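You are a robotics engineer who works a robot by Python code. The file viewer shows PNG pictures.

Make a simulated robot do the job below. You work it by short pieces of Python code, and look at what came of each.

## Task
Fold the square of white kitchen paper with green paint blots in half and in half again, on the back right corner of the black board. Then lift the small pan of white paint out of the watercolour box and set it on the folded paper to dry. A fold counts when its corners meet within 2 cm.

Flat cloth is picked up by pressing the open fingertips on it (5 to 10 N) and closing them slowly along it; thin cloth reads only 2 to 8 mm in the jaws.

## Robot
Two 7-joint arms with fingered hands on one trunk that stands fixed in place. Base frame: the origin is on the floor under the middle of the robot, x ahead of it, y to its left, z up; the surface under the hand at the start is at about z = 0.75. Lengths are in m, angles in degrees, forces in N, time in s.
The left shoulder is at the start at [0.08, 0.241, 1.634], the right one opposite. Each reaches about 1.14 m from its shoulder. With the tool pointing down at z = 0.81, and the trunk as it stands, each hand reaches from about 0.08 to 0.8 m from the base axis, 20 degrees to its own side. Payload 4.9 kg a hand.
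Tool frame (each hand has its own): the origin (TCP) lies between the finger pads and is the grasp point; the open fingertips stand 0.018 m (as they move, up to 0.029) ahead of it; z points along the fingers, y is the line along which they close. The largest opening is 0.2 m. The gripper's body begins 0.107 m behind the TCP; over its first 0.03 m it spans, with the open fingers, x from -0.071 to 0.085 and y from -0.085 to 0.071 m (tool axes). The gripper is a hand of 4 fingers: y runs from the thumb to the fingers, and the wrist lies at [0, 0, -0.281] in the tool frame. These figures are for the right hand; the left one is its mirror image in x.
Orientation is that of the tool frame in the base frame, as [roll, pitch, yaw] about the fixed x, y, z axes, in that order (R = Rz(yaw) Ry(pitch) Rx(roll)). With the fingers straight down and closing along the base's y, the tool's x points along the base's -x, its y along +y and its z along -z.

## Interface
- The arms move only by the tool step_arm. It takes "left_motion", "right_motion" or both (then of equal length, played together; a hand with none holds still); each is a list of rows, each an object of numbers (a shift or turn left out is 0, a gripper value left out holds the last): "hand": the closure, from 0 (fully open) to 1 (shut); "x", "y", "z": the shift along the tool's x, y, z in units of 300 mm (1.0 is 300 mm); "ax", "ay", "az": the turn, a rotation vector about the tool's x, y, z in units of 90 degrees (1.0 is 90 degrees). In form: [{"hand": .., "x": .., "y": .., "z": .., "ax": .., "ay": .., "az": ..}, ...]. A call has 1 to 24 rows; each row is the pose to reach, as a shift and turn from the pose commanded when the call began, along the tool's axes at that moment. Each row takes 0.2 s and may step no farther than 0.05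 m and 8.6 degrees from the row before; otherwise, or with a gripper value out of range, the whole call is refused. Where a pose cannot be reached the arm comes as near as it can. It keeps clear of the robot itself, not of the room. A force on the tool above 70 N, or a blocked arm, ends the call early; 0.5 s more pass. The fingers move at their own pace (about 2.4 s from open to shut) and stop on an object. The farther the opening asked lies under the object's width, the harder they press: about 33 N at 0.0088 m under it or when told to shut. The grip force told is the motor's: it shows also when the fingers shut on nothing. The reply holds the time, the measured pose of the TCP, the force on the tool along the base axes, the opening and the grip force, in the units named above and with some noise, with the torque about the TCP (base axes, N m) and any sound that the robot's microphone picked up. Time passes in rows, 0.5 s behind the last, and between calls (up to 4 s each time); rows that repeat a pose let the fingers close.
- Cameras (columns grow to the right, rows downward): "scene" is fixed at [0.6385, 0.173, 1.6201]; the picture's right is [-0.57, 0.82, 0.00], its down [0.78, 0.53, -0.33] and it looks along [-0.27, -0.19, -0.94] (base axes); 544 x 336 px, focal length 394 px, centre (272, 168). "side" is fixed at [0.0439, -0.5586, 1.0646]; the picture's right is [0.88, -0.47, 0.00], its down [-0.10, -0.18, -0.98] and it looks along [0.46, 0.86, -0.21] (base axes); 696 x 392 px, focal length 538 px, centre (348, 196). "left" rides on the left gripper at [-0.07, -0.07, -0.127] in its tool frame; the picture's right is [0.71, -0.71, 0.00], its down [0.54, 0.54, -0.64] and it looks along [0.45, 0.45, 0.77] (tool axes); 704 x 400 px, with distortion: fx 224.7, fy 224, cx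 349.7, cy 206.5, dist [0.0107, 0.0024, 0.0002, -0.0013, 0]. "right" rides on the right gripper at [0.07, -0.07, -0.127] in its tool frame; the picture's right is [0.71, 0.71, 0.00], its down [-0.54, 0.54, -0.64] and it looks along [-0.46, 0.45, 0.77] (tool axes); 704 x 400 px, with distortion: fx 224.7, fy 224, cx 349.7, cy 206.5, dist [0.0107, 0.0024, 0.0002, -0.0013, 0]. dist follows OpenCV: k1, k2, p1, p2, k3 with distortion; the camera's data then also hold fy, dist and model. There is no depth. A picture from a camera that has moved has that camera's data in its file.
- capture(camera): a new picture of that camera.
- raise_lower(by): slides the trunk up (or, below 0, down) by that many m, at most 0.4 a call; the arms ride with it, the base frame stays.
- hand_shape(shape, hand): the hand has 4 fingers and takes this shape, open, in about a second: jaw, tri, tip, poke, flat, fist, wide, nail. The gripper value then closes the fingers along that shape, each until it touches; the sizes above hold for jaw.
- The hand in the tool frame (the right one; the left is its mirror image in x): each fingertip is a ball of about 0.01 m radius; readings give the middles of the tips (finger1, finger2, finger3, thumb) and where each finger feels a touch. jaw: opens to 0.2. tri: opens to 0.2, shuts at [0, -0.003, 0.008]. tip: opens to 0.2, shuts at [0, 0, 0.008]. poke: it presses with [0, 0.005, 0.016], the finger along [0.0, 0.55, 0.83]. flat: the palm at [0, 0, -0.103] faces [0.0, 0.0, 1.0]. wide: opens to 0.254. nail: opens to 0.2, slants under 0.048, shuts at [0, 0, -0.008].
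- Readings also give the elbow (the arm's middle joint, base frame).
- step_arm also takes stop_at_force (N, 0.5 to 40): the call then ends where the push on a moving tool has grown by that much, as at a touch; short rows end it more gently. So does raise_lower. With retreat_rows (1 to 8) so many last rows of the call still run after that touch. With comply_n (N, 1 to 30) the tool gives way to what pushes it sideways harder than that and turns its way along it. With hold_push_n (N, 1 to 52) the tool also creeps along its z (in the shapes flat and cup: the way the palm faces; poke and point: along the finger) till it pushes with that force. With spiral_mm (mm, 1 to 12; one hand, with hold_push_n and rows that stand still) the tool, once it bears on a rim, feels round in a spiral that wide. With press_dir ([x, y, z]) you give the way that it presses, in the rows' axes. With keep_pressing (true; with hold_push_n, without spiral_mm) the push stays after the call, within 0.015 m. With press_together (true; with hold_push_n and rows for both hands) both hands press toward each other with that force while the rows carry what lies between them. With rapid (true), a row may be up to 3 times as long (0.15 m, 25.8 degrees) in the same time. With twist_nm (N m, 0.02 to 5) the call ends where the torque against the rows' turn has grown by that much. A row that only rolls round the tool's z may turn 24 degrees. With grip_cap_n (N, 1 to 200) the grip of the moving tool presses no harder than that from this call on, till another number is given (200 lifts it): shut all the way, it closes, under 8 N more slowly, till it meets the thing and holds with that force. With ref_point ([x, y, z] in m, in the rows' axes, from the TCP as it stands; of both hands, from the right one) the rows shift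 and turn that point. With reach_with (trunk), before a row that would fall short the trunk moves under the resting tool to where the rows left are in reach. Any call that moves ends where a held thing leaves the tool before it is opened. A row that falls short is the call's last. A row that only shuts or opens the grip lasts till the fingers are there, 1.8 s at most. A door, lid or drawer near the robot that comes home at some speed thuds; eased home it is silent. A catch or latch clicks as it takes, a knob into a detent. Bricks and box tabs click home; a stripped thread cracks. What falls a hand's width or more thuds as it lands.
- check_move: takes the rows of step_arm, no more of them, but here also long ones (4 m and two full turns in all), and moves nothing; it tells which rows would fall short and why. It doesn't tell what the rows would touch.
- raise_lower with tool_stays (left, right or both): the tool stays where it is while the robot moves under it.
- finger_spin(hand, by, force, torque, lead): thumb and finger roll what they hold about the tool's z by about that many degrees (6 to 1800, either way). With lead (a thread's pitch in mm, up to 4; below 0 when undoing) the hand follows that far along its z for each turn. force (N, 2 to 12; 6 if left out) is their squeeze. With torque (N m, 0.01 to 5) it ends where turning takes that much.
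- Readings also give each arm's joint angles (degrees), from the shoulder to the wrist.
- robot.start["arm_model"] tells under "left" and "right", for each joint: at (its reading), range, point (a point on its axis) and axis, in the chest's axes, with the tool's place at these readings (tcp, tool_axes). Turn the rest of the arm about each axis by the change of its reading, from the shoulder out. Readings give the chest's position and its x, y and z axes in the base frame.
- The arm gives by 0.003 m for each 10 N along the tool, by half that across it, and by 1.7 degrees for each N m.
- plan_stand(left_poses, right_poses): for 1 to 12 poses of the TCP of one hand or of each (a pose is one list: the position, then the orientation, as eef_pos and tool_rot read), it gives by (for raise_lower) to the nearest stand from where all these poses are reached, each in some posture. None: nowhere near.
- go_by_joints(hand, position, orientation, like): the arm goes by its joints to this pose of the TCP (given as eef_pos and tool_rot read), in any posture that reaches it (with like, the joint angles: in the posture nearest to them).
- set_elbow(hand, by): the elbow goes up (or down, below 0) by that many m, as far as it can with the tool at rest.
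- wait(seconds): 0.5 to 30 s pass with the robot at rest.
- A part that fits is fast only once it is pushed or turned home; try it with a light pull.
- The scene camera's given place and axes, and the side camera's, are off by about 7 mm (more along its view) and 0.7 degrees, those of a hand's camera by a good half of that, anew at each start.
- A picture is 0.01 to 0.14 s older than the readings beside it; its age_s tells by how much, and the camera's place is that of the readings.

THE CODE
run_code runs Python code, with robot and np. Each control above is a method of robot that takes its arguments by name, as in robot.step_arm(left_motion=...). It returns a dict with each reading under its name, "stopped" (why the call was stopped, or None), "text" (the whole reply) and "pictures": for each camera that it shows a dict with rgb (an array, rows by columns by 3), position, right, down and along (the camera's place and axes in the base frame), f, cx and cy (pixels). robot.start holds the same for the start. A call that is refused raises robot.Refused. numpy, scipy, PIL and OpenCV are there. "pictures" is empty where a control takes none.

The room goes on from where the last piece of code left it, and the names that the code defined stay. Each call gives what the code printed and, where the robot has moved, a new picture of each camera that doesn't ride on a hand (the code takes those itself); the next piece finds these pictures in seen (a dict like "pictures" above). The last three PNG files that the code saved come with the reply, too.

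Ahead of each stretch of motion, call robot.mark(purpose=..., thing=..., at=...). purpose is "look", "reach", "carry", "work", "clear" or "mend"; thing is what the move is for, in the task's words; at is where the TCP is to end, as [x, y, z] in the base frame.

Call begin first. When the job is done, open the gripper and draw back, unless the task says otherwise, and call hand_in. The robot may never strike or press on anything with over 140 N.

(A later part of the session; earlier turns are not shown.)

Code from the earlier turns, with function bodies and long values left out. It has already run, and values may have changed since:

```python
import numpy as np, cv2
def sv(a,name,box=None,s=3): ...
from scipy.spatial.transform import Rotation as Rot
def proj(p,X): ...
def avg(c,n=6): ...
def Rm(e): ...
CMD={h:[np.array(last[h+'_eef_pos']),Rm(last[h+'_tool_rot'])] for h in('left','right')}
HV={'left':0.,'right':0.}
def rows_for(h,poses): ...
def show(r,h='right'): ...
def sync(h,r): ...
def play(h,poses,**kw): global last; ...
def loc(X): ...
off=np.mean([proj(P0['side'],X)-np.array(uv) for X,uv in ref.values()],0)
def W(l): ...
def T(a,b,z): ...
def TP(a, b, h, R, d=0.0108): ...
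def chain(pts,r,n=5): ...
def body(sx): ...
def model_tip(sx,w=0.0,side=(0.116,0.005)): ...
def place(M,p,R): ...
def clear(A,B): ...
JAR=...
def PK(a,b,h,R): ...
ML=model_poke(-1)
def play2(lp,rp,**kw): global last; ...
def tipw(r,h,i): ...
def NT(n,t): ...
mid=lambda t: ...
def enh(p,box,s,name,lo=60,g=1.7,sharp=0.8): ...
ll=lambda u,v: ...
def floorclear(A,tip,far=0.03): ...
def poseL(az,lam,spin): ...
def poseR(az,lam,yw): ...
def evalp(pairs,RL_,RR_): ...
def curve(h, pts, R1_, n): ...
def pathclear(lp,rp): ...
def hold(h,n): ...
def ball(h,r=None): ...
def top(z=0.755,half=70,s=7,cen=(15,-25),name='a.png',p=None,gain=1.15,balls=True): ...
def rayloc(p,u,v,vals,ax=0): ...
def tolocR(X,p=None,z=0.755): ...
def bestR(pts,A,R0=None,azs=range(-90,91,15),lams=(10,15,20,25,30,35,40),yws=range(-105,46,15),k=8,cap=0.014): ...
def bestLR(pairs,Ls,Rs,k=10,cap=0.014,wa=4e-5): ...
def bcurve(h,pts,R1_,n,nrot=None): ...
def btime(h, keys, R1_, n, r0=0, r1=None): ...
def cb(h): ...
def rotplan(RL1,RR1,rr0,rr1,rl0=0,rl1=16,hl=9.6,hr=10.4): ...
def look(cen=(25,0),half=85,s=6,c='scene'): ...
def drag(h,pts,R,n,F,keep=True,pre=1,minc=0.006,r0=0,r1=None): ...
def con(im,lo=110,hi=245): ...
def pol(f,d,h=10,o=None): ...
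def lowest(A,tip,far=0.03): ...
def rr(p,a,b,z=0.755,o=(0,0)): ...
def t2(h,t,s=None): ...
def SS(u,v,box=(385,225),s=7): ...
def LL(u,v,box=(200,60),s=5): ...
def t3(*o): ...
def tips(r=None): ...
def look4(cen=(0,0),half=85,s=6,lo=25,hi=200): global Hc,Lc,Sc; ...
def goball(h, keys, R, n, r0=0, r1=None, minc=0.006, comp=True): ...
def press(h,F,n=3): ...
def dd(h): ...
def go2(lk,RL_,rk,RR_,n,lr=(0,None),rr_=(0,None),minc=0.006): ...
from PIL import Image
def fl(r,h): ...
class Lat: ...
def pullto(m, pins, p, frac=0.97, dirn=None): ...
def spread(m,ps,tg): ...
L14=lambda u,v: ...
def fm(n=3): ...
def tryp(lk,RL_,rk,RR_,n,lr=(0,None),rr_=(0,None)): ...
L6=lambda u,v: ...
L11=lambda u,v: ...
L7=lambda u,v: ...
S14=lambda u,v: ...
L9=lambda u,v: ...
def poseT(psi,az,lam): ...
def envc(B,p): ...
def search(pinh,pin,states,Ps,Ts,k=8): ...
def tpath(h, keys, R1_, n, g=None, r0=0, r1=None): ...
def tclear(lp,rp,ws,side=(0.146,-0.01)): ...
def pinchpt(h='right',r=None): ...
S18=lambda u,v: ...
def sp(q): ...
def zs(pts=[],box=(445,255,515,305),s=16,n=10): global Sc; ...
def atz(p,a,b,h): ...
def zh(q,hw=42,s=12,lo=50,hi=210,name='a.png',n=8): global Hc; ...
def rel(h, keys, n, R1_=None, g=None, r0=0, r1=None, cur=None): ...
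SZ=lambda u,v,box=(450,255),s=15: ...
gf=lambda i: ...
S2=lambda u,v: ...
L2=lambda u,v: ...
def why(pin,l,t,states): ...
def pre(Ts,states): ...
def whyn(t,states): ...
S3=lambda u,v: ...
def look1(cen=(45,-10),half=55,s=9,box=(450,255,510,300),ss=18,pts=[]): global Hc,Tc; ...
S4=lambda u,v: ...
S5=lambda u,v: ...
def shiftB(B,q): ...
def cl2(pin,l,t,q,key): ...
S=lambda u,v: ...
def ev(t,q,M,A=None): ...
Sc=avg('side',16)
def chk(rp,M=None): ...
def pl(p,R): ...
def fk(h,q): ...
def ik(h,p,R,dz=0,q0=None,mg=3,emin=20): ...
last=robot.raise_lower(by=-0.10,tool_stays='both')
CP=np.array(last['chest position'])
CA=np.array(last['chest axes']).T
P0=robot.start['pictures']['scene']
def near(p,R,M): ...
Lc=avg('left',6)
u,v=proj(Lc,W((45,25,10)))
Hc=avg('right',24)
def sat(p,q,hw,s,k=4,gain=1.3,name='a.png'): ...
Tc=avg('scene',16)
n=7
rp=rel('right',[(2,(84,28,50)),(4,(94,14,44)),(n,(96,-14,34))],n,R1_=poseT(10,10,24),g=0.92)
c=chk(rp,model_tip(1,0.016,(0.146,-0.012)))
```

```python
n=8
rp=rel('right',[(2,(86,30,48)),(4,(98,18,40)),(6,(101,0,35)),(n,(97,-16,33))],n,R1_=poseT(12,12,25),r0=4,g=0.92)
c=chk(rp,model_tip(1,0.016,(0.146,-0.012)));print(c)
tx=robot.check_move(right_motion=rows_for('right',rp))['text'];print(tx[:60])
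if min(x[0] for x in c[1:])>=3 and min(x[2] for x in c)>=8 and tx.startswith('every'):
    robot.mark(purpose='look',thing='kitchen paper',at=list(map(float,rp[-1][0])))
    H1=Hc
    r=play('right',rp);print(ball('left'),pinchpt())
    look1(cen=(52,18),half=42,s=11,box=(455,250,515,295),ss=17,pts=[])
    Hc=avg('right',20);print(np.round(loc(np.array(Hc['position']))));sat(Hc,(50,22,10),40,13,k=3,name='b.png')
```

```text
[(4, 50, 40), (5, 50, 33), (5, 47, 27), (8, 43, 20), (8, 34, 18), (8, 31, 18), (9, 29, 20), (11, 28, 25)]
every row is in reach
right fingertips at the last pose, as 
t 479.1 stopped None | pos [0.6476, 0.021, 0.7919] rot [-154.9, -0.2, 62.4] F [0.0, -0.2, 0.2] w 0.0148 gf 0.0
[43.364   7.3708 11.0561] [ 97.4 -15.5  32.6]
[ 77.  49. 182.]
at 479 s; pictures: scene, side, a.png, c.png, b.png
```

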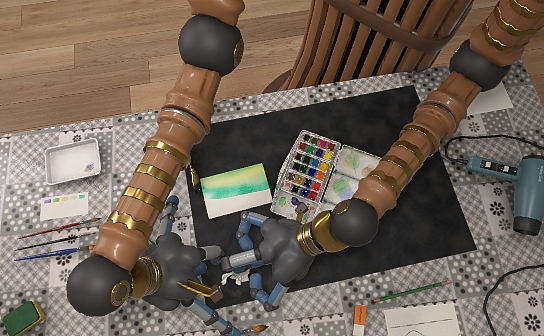

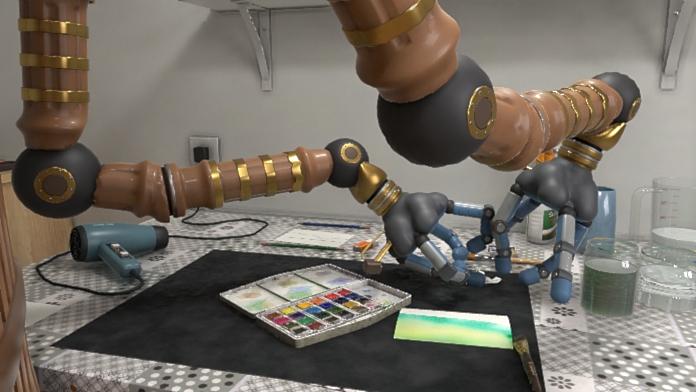

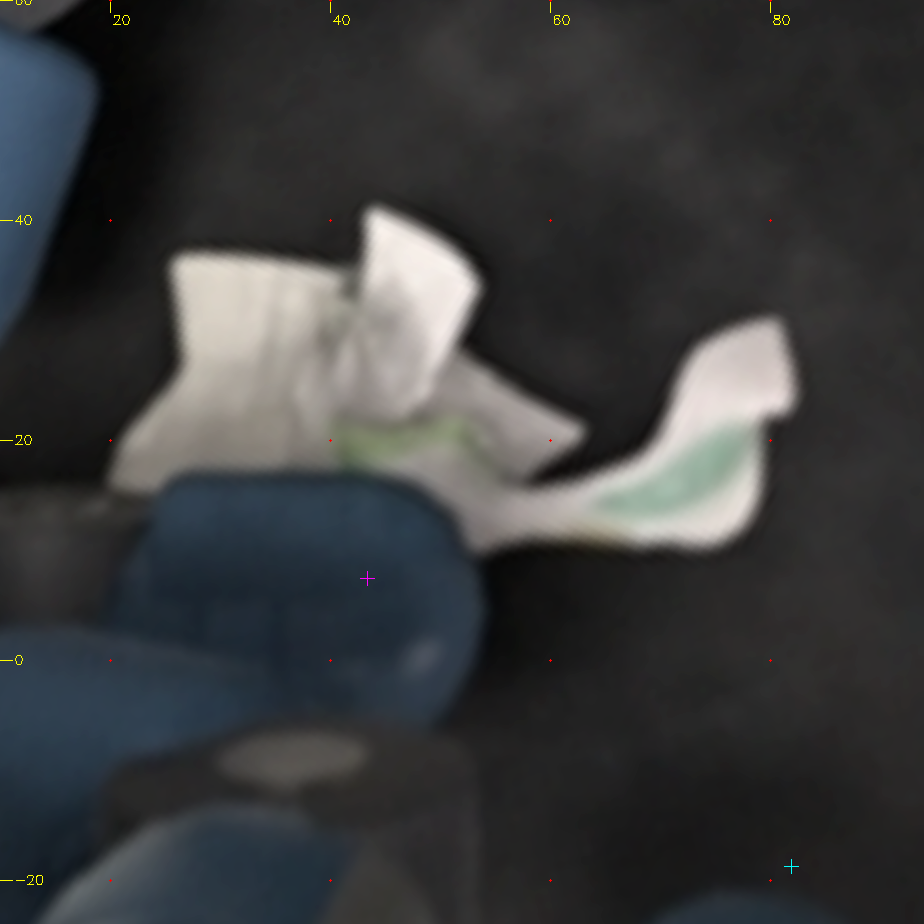

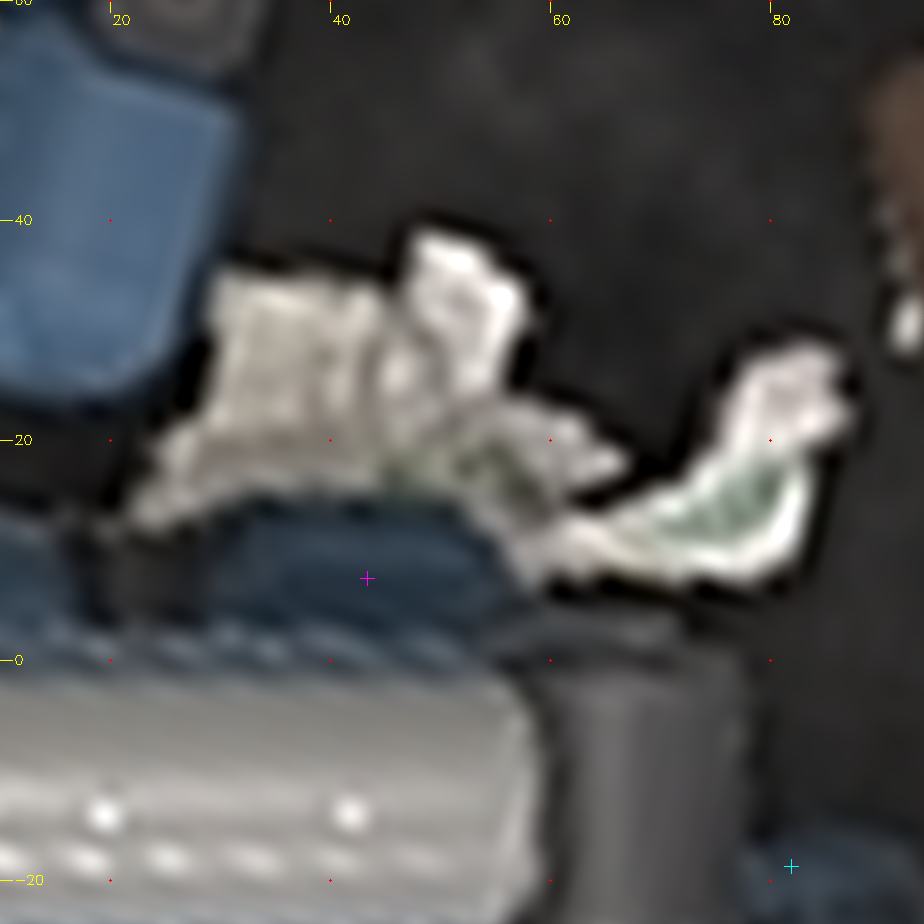

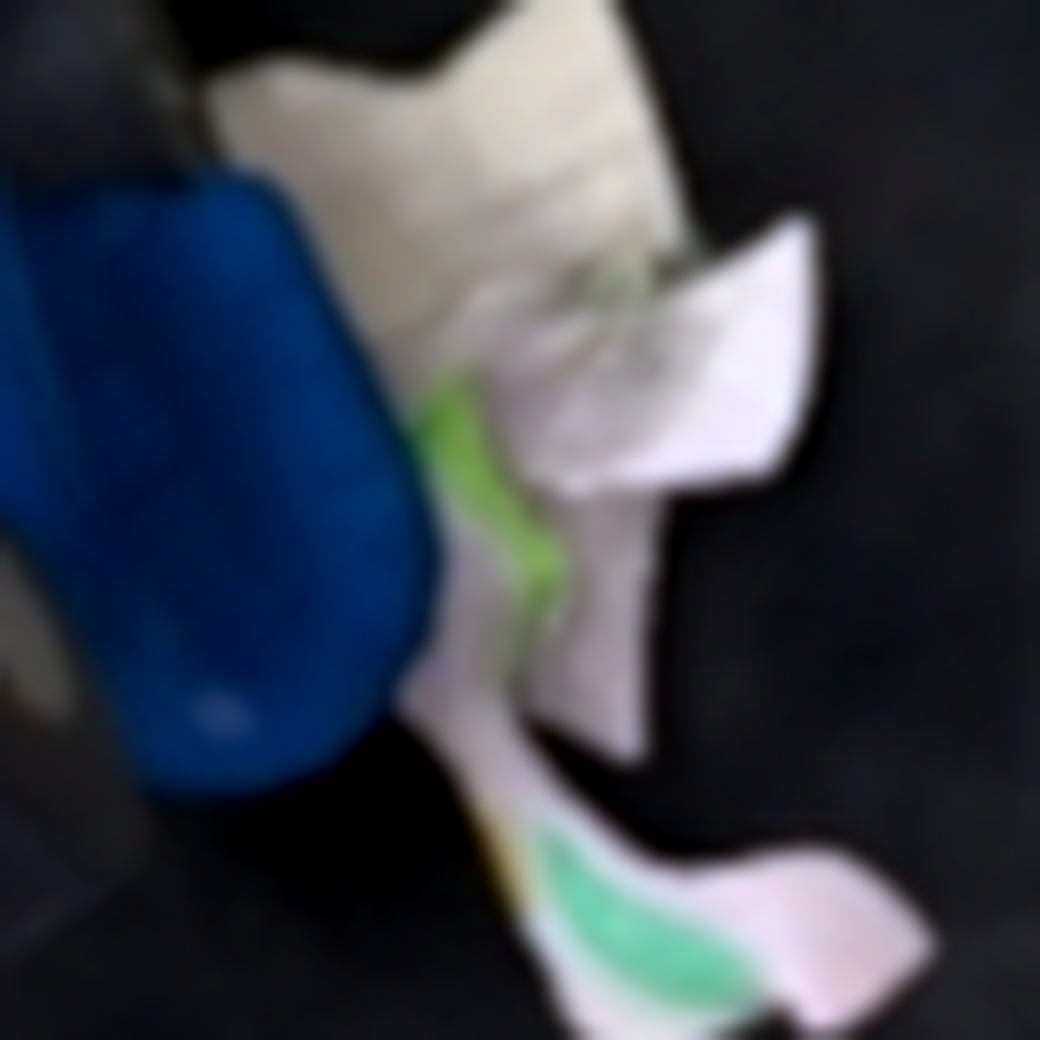

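```python
Ms={w:model_tip(1,w,(0.146,-0.012)) for w in(0.004,0.016,0.03)}
def RF(a,b,h,R,w): # TCP so that finger2's ball centre is at (a,b,h)
    return T(a,b,0.752+h/1000)-R@np.array([0,w/2+0.01,0.008])
sw=[(30,44,14),(38,42,13),(46,39,13),(55,35,13),(64,32,13),(70,31,13)]
LA={}
for az in(140,150,160,170,180):
    Rl=poseL(az,50,0);LA[az]=np.vstack([place(ML,PK(*q,Rl),Rl) for q in sw])
    LA[az]=LA[az][np.linalg.norm(LA[az][:,:2]-W((50,10,0))[:2],axis=1)<0.16]
res=[]
for c in[(50,10),(56,11)]:
  for psi in range(-60,61,15):
    for daz in(-5,0,5):
      for lam in(10,20,30,38):
        R=poseT(psi,psi+daz,lam)
        for w in(0.004,):
            B=place(Ms[w],RF(*c,10.5,R,w),R);e=min(floorclear(B,W((*c,10)),0.045),clear(B,JAR)-0.005)
            if e<0.003: continue
            for az in LA: res.append((round(clear(LA[az],B)*1000,1),c,(psi,psi+daz,lam),w,az,round(e*1000)))
res.sort(key=lambda x:-x[0])
for x in res[:25]:print(x)
```

```text
(-5.5, (50, 10), (-60, -65, 38), 0.004, 140, 14)
(-5.5, (50, 10), (-60, -65, 38), 0.004, 150, 14)
(-5.7, (56, 11), (-30, -35, 30), 0.004, 170, 16)
(-5.8, (50, 10), (-30, -30, 30), 0.004, 170, 9)
(-6.3, (50, 10), (-30, -35, 20), 0.004, 170, 13)
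(-6.4, (50, 10), (-60, -65, 38), 0.004, 160, 14)
(-6.4, (56, 11), (-30, -30, 30), 0.004, 170, 9)
(-6.5, (56, 11), (-45, -45, 38), 0.004, 150, 9)
(-6.5, (56, 11), (-15, -20, 30), 0.004, 180, 15)
(-6.6, (50, 10), (-15, -15, 38), 0.004, 180, 5)
(-6.6, (56, 11), (-15, -15, 30), 0.004, 180, 9)
(-6.8, (50, 10), (-60, -60, 38), 0.004, 150, 15)
(-6.8, (50, 10), (-30, -35, 30), 0.004, 170, 16)
(-6.9, (50, 10), (-45, -45, 38), 0.004, 170, 8)
(-7.0, (50, 10), (-45, -45, 38), 0.004, 160, 8)
(-7.1, (50, 10), (-15, -15, 30), 0.004, 180, 9)
(-7.3, (50, 10), (-60, -60, 38), 0.004, 140, 15)
(-7.3, (50, 10), (-45, -45, 38), 0.004, 140, 8)
(-7.3, (56, 11), (-45, -45, 38), 0.004, 160, 9)
(-7.4, (56, 11), (-45, -45, 38), 0.004, 140, 9)
(-7.5, (50, 10), (-45, -45, 30), 0.004, 160, 8)
(-7.5, (56, 11), (-60, -65, 38), 0.004, 150, 14)
(-7.6, (56, 11), (-30, -35, 20), 0.004, 170, 13)
(-7.7, (50, 10), (-60, -60, 38), 0.004, 160, 15)
(-7.8, (50, 10), (-15, -20, 38), 0.004, 180, 4)
at 479 s; pictures: none, as the robot has not moved
```

```python
sw=[(30,46,14),(40,44,13),(50,41,13),(56,39,13),(62,37,13)]
LA={}
for az in(130,140,150,160,170,180,190):
    Rl=poseL(az,50,0);LA[az]=np.vstack([place(ML,PK(*q,Rl),Rl) for q in sw])
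    LA[az]=LA[az][np.linalg.norm(LA[az][:,:2]-W((50,10,0))[:2],axis=1)<0.16]
res=[]
for c in[(36,8),(44,8),(51,10)]:
  for psi in range(-75,16,15):
    for daz in(-5,0):
      for lam in(10,20,30,38):
        R=poseT(psi,psi+daz,lam)
        B=place(Ms[0.004],RF(*c,10.5,R,0.004),R);e=min(floorclear(B,W((*c,10)),0.045),clear(B,JAR)-0.005)
        if e<0.003: continue
        for az in LA: res.append((round(clear(LA[az],B)*1000,1),c,(psi,psi+daz,lam),az,round(e*1000)))
res.sort(key=lambda x:-x[0])
for x in res[:14]:print(x)
def RTh(a,b,h,R,w): return T(a,b,0.752+h/1000)-R@np.array([0,-w/2-0.01,0.008])
res=[]
for pin in[(43,7),(30,9)]:
  for az in(180,200,220,240):
    Rl=poseL(az,50,0);A=place(ML,PK(*pin,10,Rl),Rl);A=A[np.linalg.norm(A[:,:2]-W((50,10,0))[:2],axis=1)<0.22]
    for psi in range(-60,61,15):
      for laz,lam in[(psi,0),(psi,8),(psi+90,6),(psi-90,6)]:
        R=poseT(psi,laz,lam)
        cs=[];es=[]
        for q in [(32,45,13),(46,41,13),(60,36,13)]:
            B=place(Ms[0.016],RTh(*q,R,0.016),R);cs.append(clear(A,B));es.append(min(floorclear(B,W(q),0.05),clear(B,JAR)-0.005))
        res.append((round(min(cs)*1000,1),pin,az,(psi,laz,lam),round(min(es)*1000)))
res.sort(key=lambda x:-x[0])
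for x in res[:14]:print(x)
```

```text
(3.1, (44, 8), (-30, -35, 38), 130, 11)
(3.0, (44, 8), (-30, -30, 38), 130, 8)
(2.7, (51, 10), (-30, -35, 38), 130, 4)
(2.2, (51, 10), (-30, -35, 38), 140, 4)
(1.9, (44, 8), (15, 10, 38), 130, 14)
(-0.0, (44, 8), (-45, -45, 38), 130, 8)
(-0.5, (51, 10), (15, 10, 38), 130, 14)
(-0.6, (44, 8), (15, 15, 38), 130, 9)
(-1.2, (51, 10), (-30, -35, 30), 130, 16)
(-1.3, (44, 8), (-30, -35, 30), 130, 16)
(-1.3, (44, 8), (-30, -30, 30), 130, 9)
(-1.4, (51, 10), (-45, -45, 38), 150, 8)
(-1.5, (44, 8), (-75, -80, 38), 150, 14)
(-1.5, (44, 8), (-60, -60, 38), 140, 8)
(1.5, (30, 9), 200, (15, 105, 6), -7)
(1.4, (30, 9), 200, (0, 0, 8), 6)
(0.5, (43, 7), 220, (30, 120, 6), 5)
(-0.0, (43, 7), 240, (30, 120, 6), 5)
(-0.5, (30, 9), 220, (15, 105, 6), -7)
(-0.9, (43, 7), 200, (15, 15, 8), 6)
(-1.0, (43, 7), 220, (15, 15, 8), 6)
(-1.1, (30, 9), 180, (0, 0, 8), 6)
(-2.3, (30, 9), 200, (0, 90, 6), -7)
(-2.5, (30, 9), 180, (15, 15, 8), 6)
(-3.2, (43, 7), 220, (15, 105, 6), -7)
(-3.7, (30, 9), 180, (-15, -15, 8), 6)
(-3.8, (43, 7), 200, (0, 0, 8), 6)
(-4.8, (30, 9), 180, (15, 15, 0), 9)
at 479 s; pictures: none, as the robot has not moved
```

```python
def model_wide(sx=-1,rt=0.138,zt=-0.009,bulge=0.012):
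    o=body(sx)
    for dx,dy in((1,0),(-1,0),(0,1),(0,-1)):
        o+=chain([(dx*.058,dy*.058,-.112),(dx*(.103+bulge),dy*(.103+bulge),-.062),(dx*(rt-.008+bulge*.5),dy*(rt-.008+bulge*.5),zt-.022),(dx*rt,dy*rt,zt)],.0125)
    return np.array(o)
MW=model_wide()
def LF(a,b,h,R): return T(a,b,0.752+h/1000)-R@np.array([0,0.138,-0.009])
for az in(190,205,220,235):
  for lam in(-8,-12):
    Rl=poseL(az,lam,0);p=LF(36,12,10,Rl);A=place(MW,p,Rl)
    out=[]
    for psi in(-15,0,15):
        R=poseT(psi,psi,0)
        out.append([round(clear(A,place(Ms[0.016],RTh(*q,R,0.016),R))*1000) for q in [(31,43,11),(46,40,11),(60,34,11)]])
    print(az,lam,np.round(loc(p)),'floor',round(floorclear(A,W((36,12,10)),0.04)*1000),out,ik('left',p,Rl,0.10),ik('left',p,Rl,0.16)[0][5])
R=poseT(0,0,0);print(ik('right',RTh(60,34,11,R,0.016),R,0.10),ik('right',RTh(60,34,11,R,0.016),R,0.16))
```

```text
190 -8 [-100.  -12.   20.] floor 17 [[1, 6, 3], [4, 4, -1], [4, 0, -6]] (array([ -16.,    1.,    3.,   95.,   -2., -104.,  -16.]), 0.0) -95.0
190 -12 [-99. -12.  30.] floor 26 [[-19, -6, 2], [-16, -4, -2], [-14, -2, -8]] (array([ -17.,    3.,    2.,   93.,   -3., -108.,  -16.]), 0.0) -100.0
205 -8 [-89. -46.  20.] floor 17 [[6, 5, 3], [7, 4, -1], [7, 0, -5]] (array([ -18.,    0.,    1.,   96.,    0., -104.,    3.]), 0.0) -95.0
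205 -12 [-88. -46.  30.] floor 26 [[-14, -3, 2], [-11, 0, -2], [-9, 0, -6]] (array([ -18.,    3.,    2.,   93.,    0., -108.,    2.]), 0.0) -100.0
220 -8 [-70. -77.  20.] floor 17 [[7, 5, 3], [7, 4, -1], [7, 0, -5]] (array([ -20.,    1.,    0.,   95.,    3., -103.,   21.]), 0.0) -95.0
220 -12 [-69. -76.  30.] floor 26 [[-11, -2, 1], [-7, 1, -3], [-4, -1, -7]] (array([ -20.,    3.,    1.,   93.,    4., -108.,   21.]), 0.0) -99.0
235 -8 [ -43. -101.   20.] floor 3 [[-1, 5, 2], [7, 3, -2], [7, 0, -5]] (array([ -22.,    3.,   -0.,   93.,    5., -102.,   39.]), 0.0) -93.0
235 -12 [ -42. -100.   30.] floor 12 [[-9, -3, 1], [-5, 1, -3], [-2, -1, -7]] (array([ -23.,    5.,    1.,   91.,    7., -106.,   38.]), 0.0) -97.0
(array([-28.,  29.,  -1.,  57.,   1., -86.,  68.]), 0.0) (array([-28.,  32.,  -2.,  43.,   1., -75.,  68.]), 0.0)
at 479 s; pictures: none, as the robot has not moved
```

```python
def pair(A,B):
    D_=np.linalg.norm(A[:,None,:3]-B[None,:,:3],axis=2)-A[:,None,3]-B[None,:,3]
    i,j=np.unravel_index(D_.argmin(),D_.shape);return (round(D_[i,j]*1000),tuple(int(x) for x in loc(A[i,:3])),tuple(int(x) for x in loc(B[j,:3])))
for az in(205,215,225):
  for lam in(-4,-6,-8):
    Rl=poseL(az,lam,0);p=LF(36,12,10,Rl);A=place(MW,p,Rl)
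    print(az,lam,'floor',round(floorclear(A,W((36,12,10)),0.04)*1000))
    for psi in(-10,-20,-30):
        R=poseT(psi,psi,0)
        Bs=[place(Ms[0.016],RTh(*q,R,0.016),R) for q in [(31,43,11),(46,40,11),(60,34,11)]]
        print('   ',psi,[pair(A,B) for B in Bs[::2]],round(min(clear(B,JAR) for B in Bs)*1000))
```

```text
205 -4 floor 3
    -10 [(7, (36, 12, 10), (31, 42, 10)), (2, (35, 11, 32), (44, 36, 31))] 69
    -20 [(7, (36, 12, 10), (31, 42, 10)), (5, (35, 11, 32), (44, 39, 31))] 63
    -30 [(5, (36, 12, 10), (61, 25, 10)), (7, (35, 11, 21), (53, 37, 20))] 61
205 -6 floor 12
    -10 [(7, (36, 12, 10), (31, 42, 10)), (2, (36, 12, 32), (44, 36, 31))] 69
    -20 [(7, (36, 12, 10), (31, 42, 10)), (5, (36, 12, 32), (44, 39, 31))] 63
    -30 [(5, (36, 12, 10), (61, 25, 10)), (7, (36, 12, 26), (49, 39, 25))] 61
205 -8 floor 17
    -10 [(7, (36, 12, 10), (31, 42, 10)), (1, (36, 12, 32), (44, 36, 31))] 69
    -20 [(5, (-53, -29, 302), (47, 36, 304)), (4, (36, 12, 32), (44, 39, 31))] 63
    -30 [(2, (-53, -29, 302), (46, 33, 304)), (6, (36, 12, 26), (49, 39, 25))] 61
215 -4 floor 3
    -10 [(7, (36, 12, 10), (31, 42, 10)), (3, (35, 11, 32), (44, 36, 31))] 69
    -20 [(7, (36, 12, 10), (31, 42, 10)), (5, (35, 11, 32), (44, 39, 31))] 63
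    -30 [(0, (-12, -21, 104), (7, -33, 108)), (7, (35, 11, 21), (53, 37, 20))] 61
215 -6 floor 12
    -10 [(7, (36, 12, 10), (31, 42, 10)), (2, (36, 12, 32), (44, 36, 31))] 69
    -20 [(7, (36, 12, 10), (31, 42, 10)), (5, (36, 12, 32), (44, 39, 31))] 63
    -30 [(-2, (-9, -20, 106), (7, -33, 108)), (7, (36, 12, 26), (49, 39, 25))] 61
215 -8 floor 17
    -10 [(7, (36, 12, 10), (31, 42, 10)), (1, (36, 12, 32), (44, 36, 31))] 69
    -20 [(7, (36, 12, 10), (31, 42, 10)), (4, (36, 12, 32), (44, 39, 31))] 63
    -30 [(-3, (-7, -18, 108), (7, -33, 108)), (6, (36, 12, 26), (49, 39, 25))] 61
225 -4 floor 3
    -10 [(7, (36, 12, 10), (31, 42, 10)), (3, (35, 11, 32), (44, 36, 31))] 69
    -20 [(4, (-5, -29, 104), (21, -36, 108)), (5, (35, 11, 32), (44, 39, 31))] 63
    -30 [(-9, (-5, -29, 104), (7, -33, 108)), (7, (35, 11, 21), (53, 37, 20))] 61
225 -6 floor 12
    -10 [(7, (36, 12, 10), (31, 42, 10)), (2, (36, 12, 32), (44, 36, 31))] 69
    -20 [(2, (-3, -27, 106), (21, -36, 108)), (5, (36, 12, 32), (44, 39, 31))] 63
    -30 [(-11, (-3, -27, 106), (7, -33, 108)), (7, (36, 12, 26), (49, 39, 25))] 61
225 -8 floor 17
    -10 [(7, (36, 12, 10), (31, 42, 10)), (1, (36, 12, 32), (44, 36, 31))] 69
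    -20 [(1, (-1, -25, 108), (21, -36, 108)), (4, (36, 12, 32), (44, 39, 31))] 63
    -30 [(-12, (-1, -25, 108), (7, -33, 108)), (6, (36, 12, 26), (49, 39, 25))] 61
at 479 s; pictures: none, as the robot has not moved
```

```python
def arm(h,q,dz):
    pts=fk(h,q)[2];P=np.array([CP+[0,0,dz]+CA@x for x in pts]);o=chain([P[3],P[5]],0.043,14)+[[*P[3],0.065],[*P[5],0.055]];return np.array(o)
for az in(185,195,205):
  for lam in(-6,):
    Rl=poseL(az,lam,0);p=LF(34,11,10,Rl);A=place(MW,p,Rl);ql,_=ik('left',p,Rl,0.10);AL=np.vstack([A,arm('left',ql,0.10)])
    for psi in(-15,-20,-25):
        R=poseT(psi,psi,0);o=[]
        for q in [(31,43,11),(60,34,11)]:
            pr=RTh(*q,R,0.016);qr,_=ik('right',pr,R,0.10);o+=[pair(A,place(Ms[0.016],pr,R)),pair(AL,arm('right',qr,0.10))[0]]
        print(az,psi,o)
```

```text
185 -15 [(8, (34, 11, 10), (31, 42, 10)), 9, (5, (34, 11, 32), (44, 38, 31)), 28]
185 -20 [(8, (34, 11, 10), (31, 42, 10)), 4, (6, (34, 11, 32), (44, 39, 31)), 23]
185 -25 [(8, (34, 11, 10), (31, 42, 10)), 8, (8, (34, 11, 26), (49, 38, 25)), 29]
195 -15 [(8, (34, 11, 10), (31, 42, 10)), -1, (5, (34, 11, 32), (44, 38, 31)), 17]
195 -20 [(8, (34, 11, 10), (31, 42, 10)), -5, (6, (34, 11, 32), (44, 39, 31)), 13]
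195 -25 [(8, (34, 11, 10), (31, 42, 10)), -1, (8, (34, 11, 32), (45, 40, 31)), 19]
205 -15 [(8, (34, 11, 10), (31, 42, 10)), -11, (5, (34, 11, 32), (44, 38, 31)), 6]
205 -20 [(8, (34, 11, 10), (31, 42, 10)), -16, (6, (34, 11, 32), (44, 39, 31)), 2]
205 -25 [(8, (34, 11, 10), (31, 42, 10)), -13, (8, (34, 11, 32), (45, 40, 31)), 8]
at 479 s; pictures: none, as the robot has not moved
```

```python
for az in(175,180,188):
  for lam in(-7,-9):
    Rl=poseL(az,lam,0);p=LF(34,11,10,Rl);A=place(MW,p,Rl);ql,_=ik('left',p,Rl,0.10);AL=np.vstack([A,arm('left',ql,0.10)])
    print(az,lam,'floor',round(floorclear(A,W((34,11,10)),0.04)*1000),[tuple(int(x) for x in loc(p+Rl@np.array(v))) for v in [(0.138,0,-.009),(-0.138,0,-.009),(0,-0.138,-.009)]],ql)
    for psi in(-20,-28):
        R=poseT(psi,psi,0);o=[]
        for q in [(31,43,11),(31,43,40),(60,34,11)]:
            pr=RTh(*q,R,0.016);qr,_=ik('right',pr,R,0.10);o+=[pair(A,place(Ms[0.016],pr,R)),pair(AL,arm('right',qr,0.10))[0]]
        print('   ',psi,o)
top(cen=(-90,30),half=200,s=2.3,p=P0,name='c.png',gain=1.0)
```

```text
175 -7 floor 0 [(-90, 160, 26), (-114, -114, 26), (-238, 34, 43)] [ -15.    1.    4.   94.   -4. -101.  -35.]
    -20 [(2, (-68, 20, 300), (47, 36, 304)), 5, (6, (-68, 20, 300), (47, 36, 332)), 10, (6, (34, 10, 32), (44, 39, 31)), 24]
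    -28 [(1, (-68, 20, 300), (46, 34, 304)), 0, (5, (-68, 20, 300), (46, 34, 332)), 8, (8, (34, 10, 26), (49, 39, 25)), 36]
175 -9 floor 5 [(-89, 160, 31), (-113, -114, 31), (-237, 34, 53)] [ -15.    2.    4.   94.   -5. -103.  -34.]
    -20 [(-8, (-58, 19, 304), (47, 36, 304)), -6, (-4, (-58, 19, 304), (47, 36, 332)), 0, (6, (35, 10, 32), (44, 39, 31)), 15]
    -28 [(-9, (-58, 19, 304), (46, 34, 304)), -10, (-5, (-58, 19, 304), (46, 34, 332)), -2, (8, (35, 10, 26), (49, 39, 25)), 26]
180 -7 floor 0 [(-102, 149, 26), (-102, -126, 26), (-239, 11, 43)] [ -15.    1.    4.   95.   -3. -102.  -28.]
    -20 [(4, (-69, 11, 300), (47, 36, 304)), 2, (8, (30, 11, 40), (31, 42, 39)), 7, (6, (34, 11, 32), (44, 39, 31)), 22]
    -28 [(3, (-69, 11, 300), (46, 34, 304)), -3, (7, (-69, 11, 300), (46, 34, 332)), 5, (8, (34, 11, 26), (49, 39, 25)), 33]
180 -9 floor 5 [(-102, 149, 31), (-102, -127, 31), (-238, 11, 53)] [ -15.    2.    3.   94.   -4. -104.  -28.]
    -20 [(-6, (-59, 10, 304), (47, 36, 304)), -8, (-2, (-59, 10, 304), (47, 36, 332)), -3, (6, (35, 10, 32), (44, 39, 31)), 12]
    -28 [(-7, (-59, 10, 304), (46, 34, 304)), -13, (-4, (-59, 10, 304), (46, 34, 332)), -5, (8, (35, 10, 26), (49, 39, 25)), 23]
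188 -7 floor 14 [(-120, 128, 26), (-82, -144, 26), (-237, -27, 43)] [ -16.   -0.    3.   96.   -2. -102.  -19.]
    -20 [(7, (-68, -3, 300), (47, 36, 304)), -2, (8, (30, 10, 40), (31, 42, 39)), 3, (6, (34, 11, 32), (44, 39, 31)), 16]
    -28 [(5, (-68, -3, 300), (46, 34, 304)), -8, (8, (34, 11, 32), (61, 26, 39)), 1, (8, (34, 11, 26), (49, 39, 25)), 27]
188 -9 floor 19 [(-120, 128, 31), (-81, -144, 31), (-235, -26, 53)] [ -16.    1.    3.   95.   -3. -105.  -18.]
    -20 [(-3, (-58, -1, 304), (47, 36, 304)), -12, (1, (-58, -1, 304), (47, 36, 332)), -8, (6, (35, 11, 32), (44, 39, 31)), 7]
    -28 [(-5, (-58, -1, 304), (46, 34, 304)), -18, (-1, (-58, -1, 304), (46, 34, 332)), -9, (8, (35, 11, 26), (49, 39, 25)), 18]
at 479 s; pictures: c.png
```

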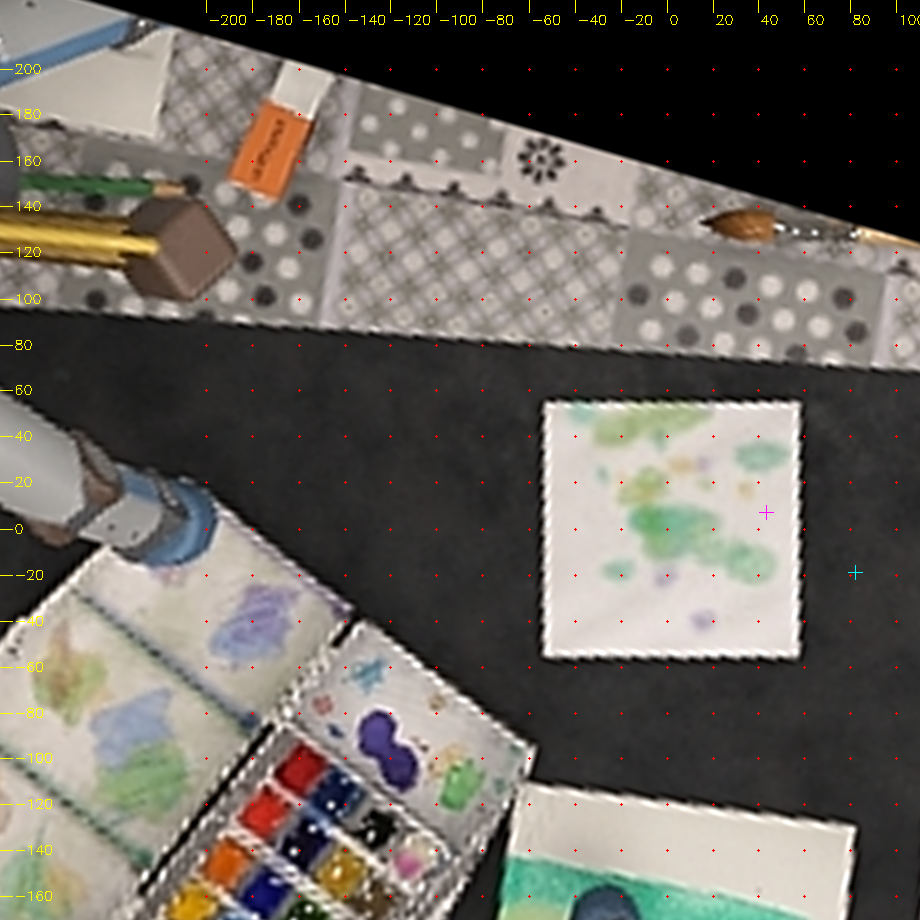

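```python
robot.mark(purpose='clear',thing='kitchen paper',at=[float(x) for x in np.array(last['left_eef_pos'])+[0,0,0.1]])
last=robot.raise_lower(by=0.10);show(last,'left');show(last,'right')
sync('left',last);sync('right',last)
CP=np.array(last['chest position']);CA=np.array(last['chest axes']).T
RW=poseL(192,-6,0);RS=poseT(-20,-20,0)
def seg(h,p1,R1,n,g=None,mid=None,r0=0,r1=None):
    p0,R0=CMD[h];rv=Rot.from_matrix(R1@R0.T).as_rotvec();ez=lambda t:0.7*t+0.3*(3*t*t-2*t**3);r1=r1 or n;o=[]
    for i in range(1,n+1):
        t=ez(i/n);p=p0*(1-t)+np.array(p1)*t
        if mid is not None: p=p+np.array(mid)*4*t*(1-t)
        o.append((p,Rot.from_rotvec(rv*ez(np.clip((i-r0)/(r1-r0),0,1))).as_matrix()@R0,g))
    return o
n=9
lp=seg('left',LF(34,11,75,RW),RW,n)
rp=seg('right',TP(88,-16,52,RS),RS,n,g=0.92)
print([round(clear(place(ML,a[0],a[1]),place(Ms[0.016],b[0],b[1]))*1000) for a,b in zip(lp,rp)],[round(clear(place(Ms[0.016],b[0],b[1]),JAR)*1000) for b in rp])
print(pair(place(MW,*lp[-1][:2]),place(Ms[0.016],*rp[-1][:2])))
print(robot.check_move(left_motion=rows_for('left',lp),right_motion=rows_for('right',rp))['text'])
look1(cen=(52,18),half=42,s=11,box=(455,250,515,295),ss=17,pts=[])
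```

```text
t 480.9 stopped None | pos [0.6126, 0.0765, 0.8624] rot [129.7, 0.2, 50.1] F [-0.3, 0.4, -0.1] w 0.0002 gf 0.1
t 480.9 stopped None | pos [0.6475, 0.0217, 0.8916] rot [-154.9, -0.2, 62.6] F [-0.2, 0.6, 0.1] w 0.0148 gf 0.1
[12, 11, 10, 9, 9, 10, 13, 17, 21] [59, 54, 50, 46, 43, 41, 39, 38, 38]
(-7, (25, 9, 113), (40, 1, 115))
every row is in reach
left fingertips at the last pose, as now bent (base frame): [[0.478, 0.114, 0.871], [0.523, 0.129, 0.868], [0.508, 0.175, 0.872], [0.489, 0.147, 0.825]]
right fingertips at the last pose, as now bent (base frame): [[0.764, 0.1, 0.828], [0.647, 0.01, 0.807], [0.512, -0.049, 0.828], [0.629, 0.04, 0.807]]
at 481 s; pictures: scene, side, a.png, c.png, b.png
```

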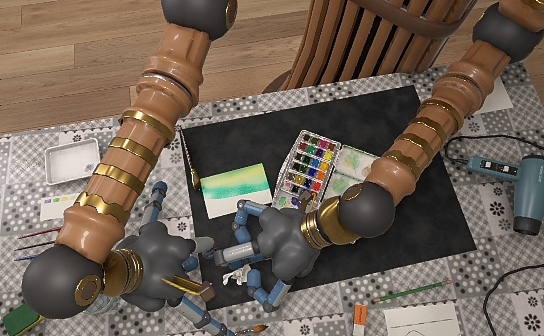

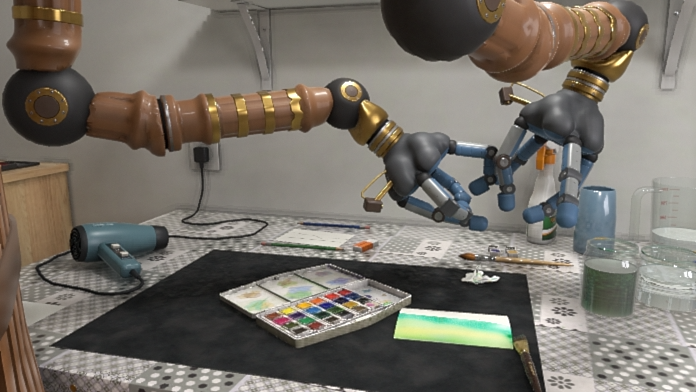

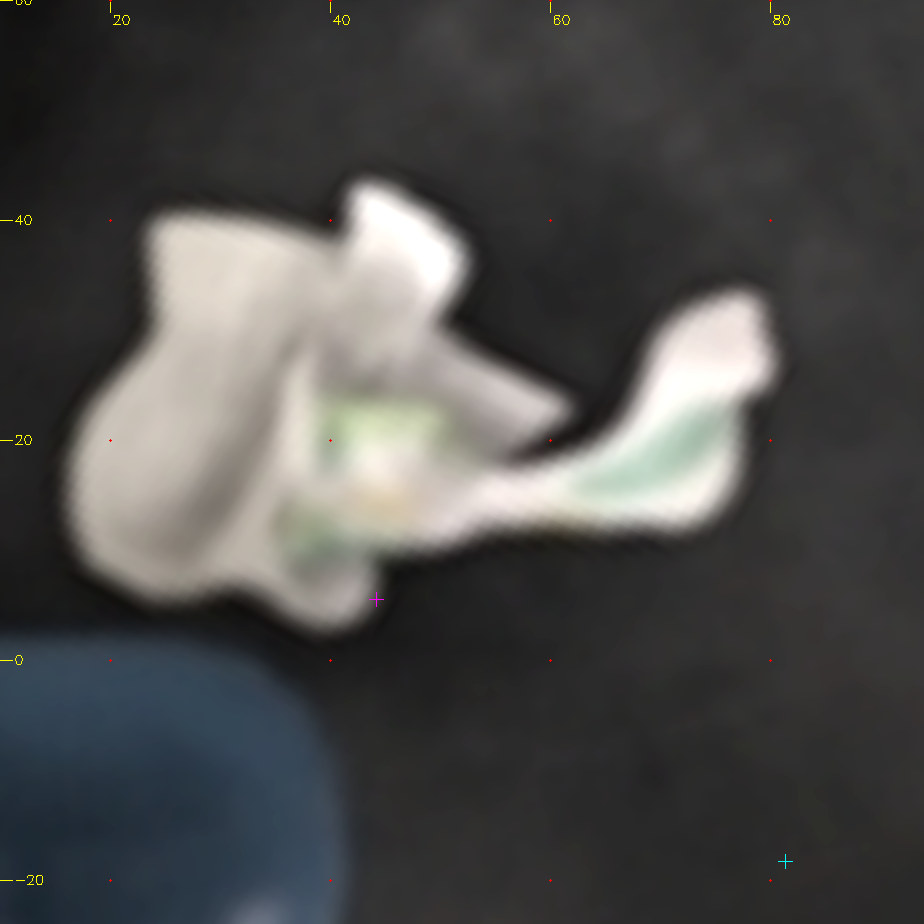

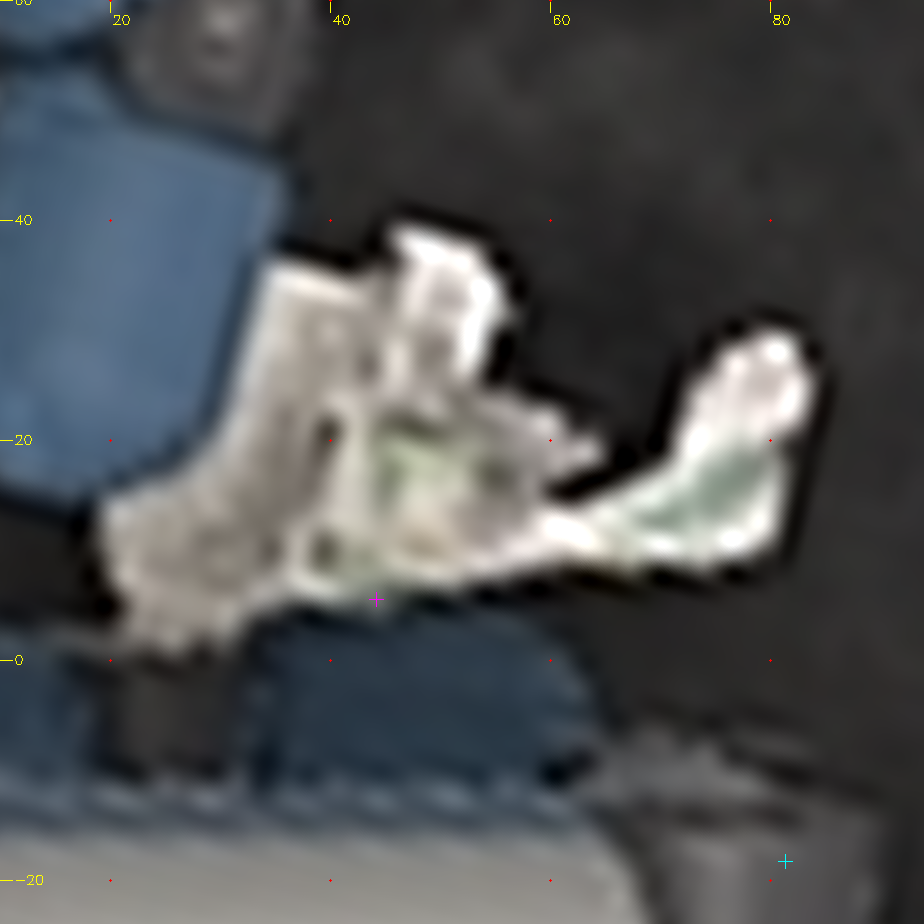

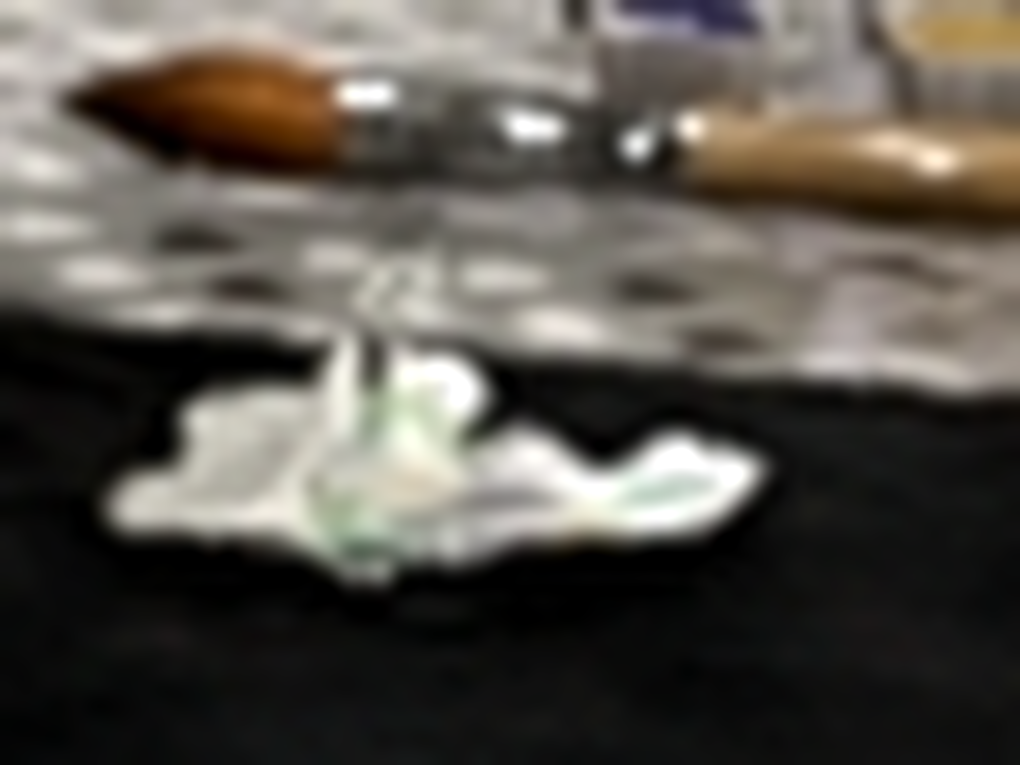

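```python
RS=poseT(-8,-8,-1.5);WS=0.045;MS=model_tip(1,WS,(0.146,-0.012))
PIN=(28,16)
A=place(MW,LF(*PIN,10,RW),RW);ql,_=ik('left',LF(*PIN,10,RW),RW,0);AL=np.vstack([A,arm('left',ql,0)])
for q in [(31,49,40),(31,49,10),(42,45,10),(52,41,10),(66,34,10)]:
    pr=RTh(*q,RS,WS);B=place(MS,pr,RS);qr,_=ik('right',pr,RS,0)
    print(q,pair(A,B),pair(AL,arm('right',qr,0))[0],round(clear(B,JAR)*1000),np.round(loc(pr+RS@np.array([0.146,0,-0.0126]))),np.round(loc(pr+RS@np.array([0,WS/2+0.01,0.008]))))
n=10
lp=seg('left',LF(*PIN,70,RW),RW,n)
rp=seg('right',RTh(48,48,58,RS,WS),RS,n,g=1-WS/0.2,mid=[0.01,-0.008,0.01])
print([round(clear(place(ML,a[0],a[1]),place(MS,b[0],b[1]))*1000) for a,b in zip(lp,rp)],[round(clear(place(MS,b[0],b[1]),JAR)*1000) for b in rp])
print(pair(place(MW,*lp[-1][:2]),place(MS,*rp[-1][:2])))
print(robot.check_move(left_motion=rows_for('left',lp),right_motion=rows_for('right',rp))['text'])
```

```text
(31, 49, 40) (10, (28, 16, 32), (32, 48, 39)) 17 87 [ 83. 189.  61.] [95. 40. 42.]
(31, 49, 10) (9, (27, 15, 10), (32, 48, 9)) 14 87 [ 83. 189.  31.] [95. 40. 12.]
(42, 45, 10) (7, (28, 16, 21), (34, 46, 19)) 24 76 [ 94. 185.  31.] [106.  36.  12.]
(52, 41, 10) (4, (28, 16, 32), (35, 43, 29)) 34 67 [104. 181.  31.] [116.  32.  12.]
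(66, 34, 10) (4, (28, 16, 32), (46, 36, 39)) 43 54 [118. 174.  31.] [130.  25.  12.]
[5, 5, 3, 4, 6, 10, 15, 21, 26, 31] [52, 52, 52, 54, 56, 60, 64, 69, 74, 79]
(11, (28, 16, 75), (31, 50, 77))
every row is in reach
left fingertips at the last pose, as now bent (base frame): [[0.476, 0.122, 0.866], [0.522, 0.137, 0.863], [0.507, 0.182, 0.867], [0.487, 0.154, 0.82]]
right fingertips at the last pose, as now bent (base frame): [[0.775, 0.178, 0.832], [0.681, 0.065, 0.812], [0.561, -0.02, 0.832], [0.657, 0.091, 0.811]]
at 481 s; pictures: scene, side
```

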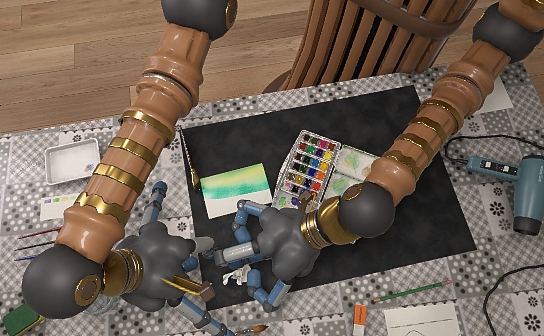

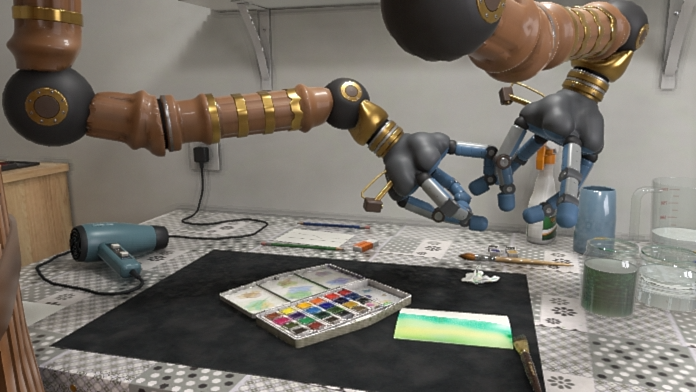

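```python
def gp(p,u,v,z=0.75):
    d=np.array(p['along'])+np.array(p['right'])*(u-p['cx'])/p['f']+np.array(p['down'])*(v-p['cy'])/p['f'];o=np.array(p['position']);return o+d*(z-o[2])/d[2]
for nm,(u,v) in dict(bottle=(541,244),cup=(594,252),jug=(668,275),glass=(665,308),jar=(608,316),pan=(493,253)).items(): print(nm,np.round(loc(gp(Sc,u+off[0],v+off[1]))))
n=11
lp=seg('left',LF(*PIN,70,RW),RW,n)
rp=[(CMD['right'][0],CMD['right'][1],0.92)]*2+seg('right',RTh(50,49,56,RS,WS),RS,n-2,g=1-WS/0.2,mid=[0.01,-0.008,0.01])
c=[round(clear(place(ML,a[0],a[1]),place(MS if i>1 else Ms[0.016],b[0],b[1]))*1000) for i,(a,b) in enumerate(zip(lp,rp))];print(c)
tx=robot.check_move(left_motion=rows_for('left',lp),right_motion=rows_for('right',rp))['text'];print(tx[:60])
```

```text
bottle [177. 268.  -2.]
cup [270. 231.  -2.]
jug [363. 116.  -2.]
glass [306. -38.  -2.]
jar [218. -84.  -2.]
pan [ 77. 186.  -2.]
[15, 18, 11, 10, 10, 11, 14, 18, 23, 28, 33]
every row is in reach
left fingertips at the last pose, as n
at 481 s; pictures: scene, side
```

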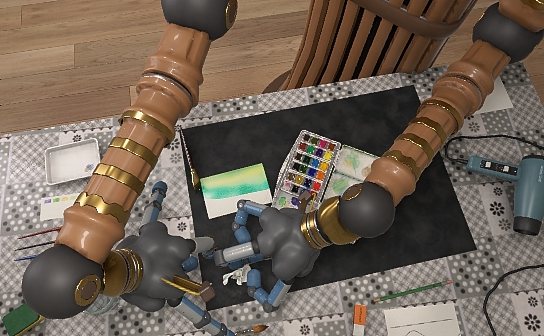

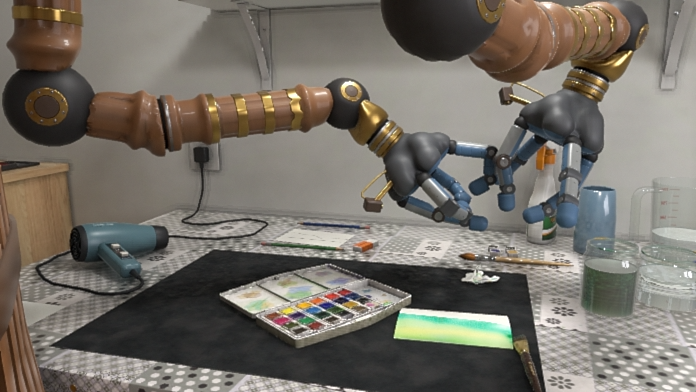

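```python
robot.mark(purpose='reach',thing='kitchen paper',at=list(map(float,LF(*PIN,10,RW))))
r=play2(lp,rp)
last=robot.hand_shape(shape='wide',hand='left');HV['left']=0
show(last,'left');print(last['left_fingertips'],[np.round(loc(tipw(last,'left',i))) for i in range(4)],ball('right'))
Sc=avg('side',2);sv(Sc,'b.png',(340,130,620,320),4)
Lc=avg('left',4);sv(Lc,'c.png',(0,0,704,400),1.5)
Hc=avg('right',4);top(cen=(52,22),half=45,s=10)
```

```text
t 483.6 stopped None | pos [0.4886, 0.1538, 0.8293] rot [-174.3, -0.2, 63.4] F [0.4, 0.1, 0.0] w 0.0002 gf 0.1
t 483.6 stopped None | pos [0.6709, 0.0769, 0.8184] rot [178.3, 0.1, 42.7] F [1.2, 0.5, 0.3] w 0.0437 gf 0.2
t 484.5 stopped None | pos [0.4888, 0.1538, 0.8292] rot [-174.2, -0.2, 63.3] F [-0.1, 0.0, -0.7] w 0.2391 gf 0.0
[[-0.1343, -0.0004, -0.0075], [-0.0001, 0.1341, -0.0069], [0.1336, -0.0008, -0.0067], [-0.0006, -0.134, -0.0082]] [array([ -77., -144.,   84.]), array([24., 16., 71.]), array([-136.,  118.,   84.]), array([-236.,  -42.,   99.])] [51.5227 47.7434 57.4596]
at 485 s; pictures: scene, side, b.png, c.png, a.png
```

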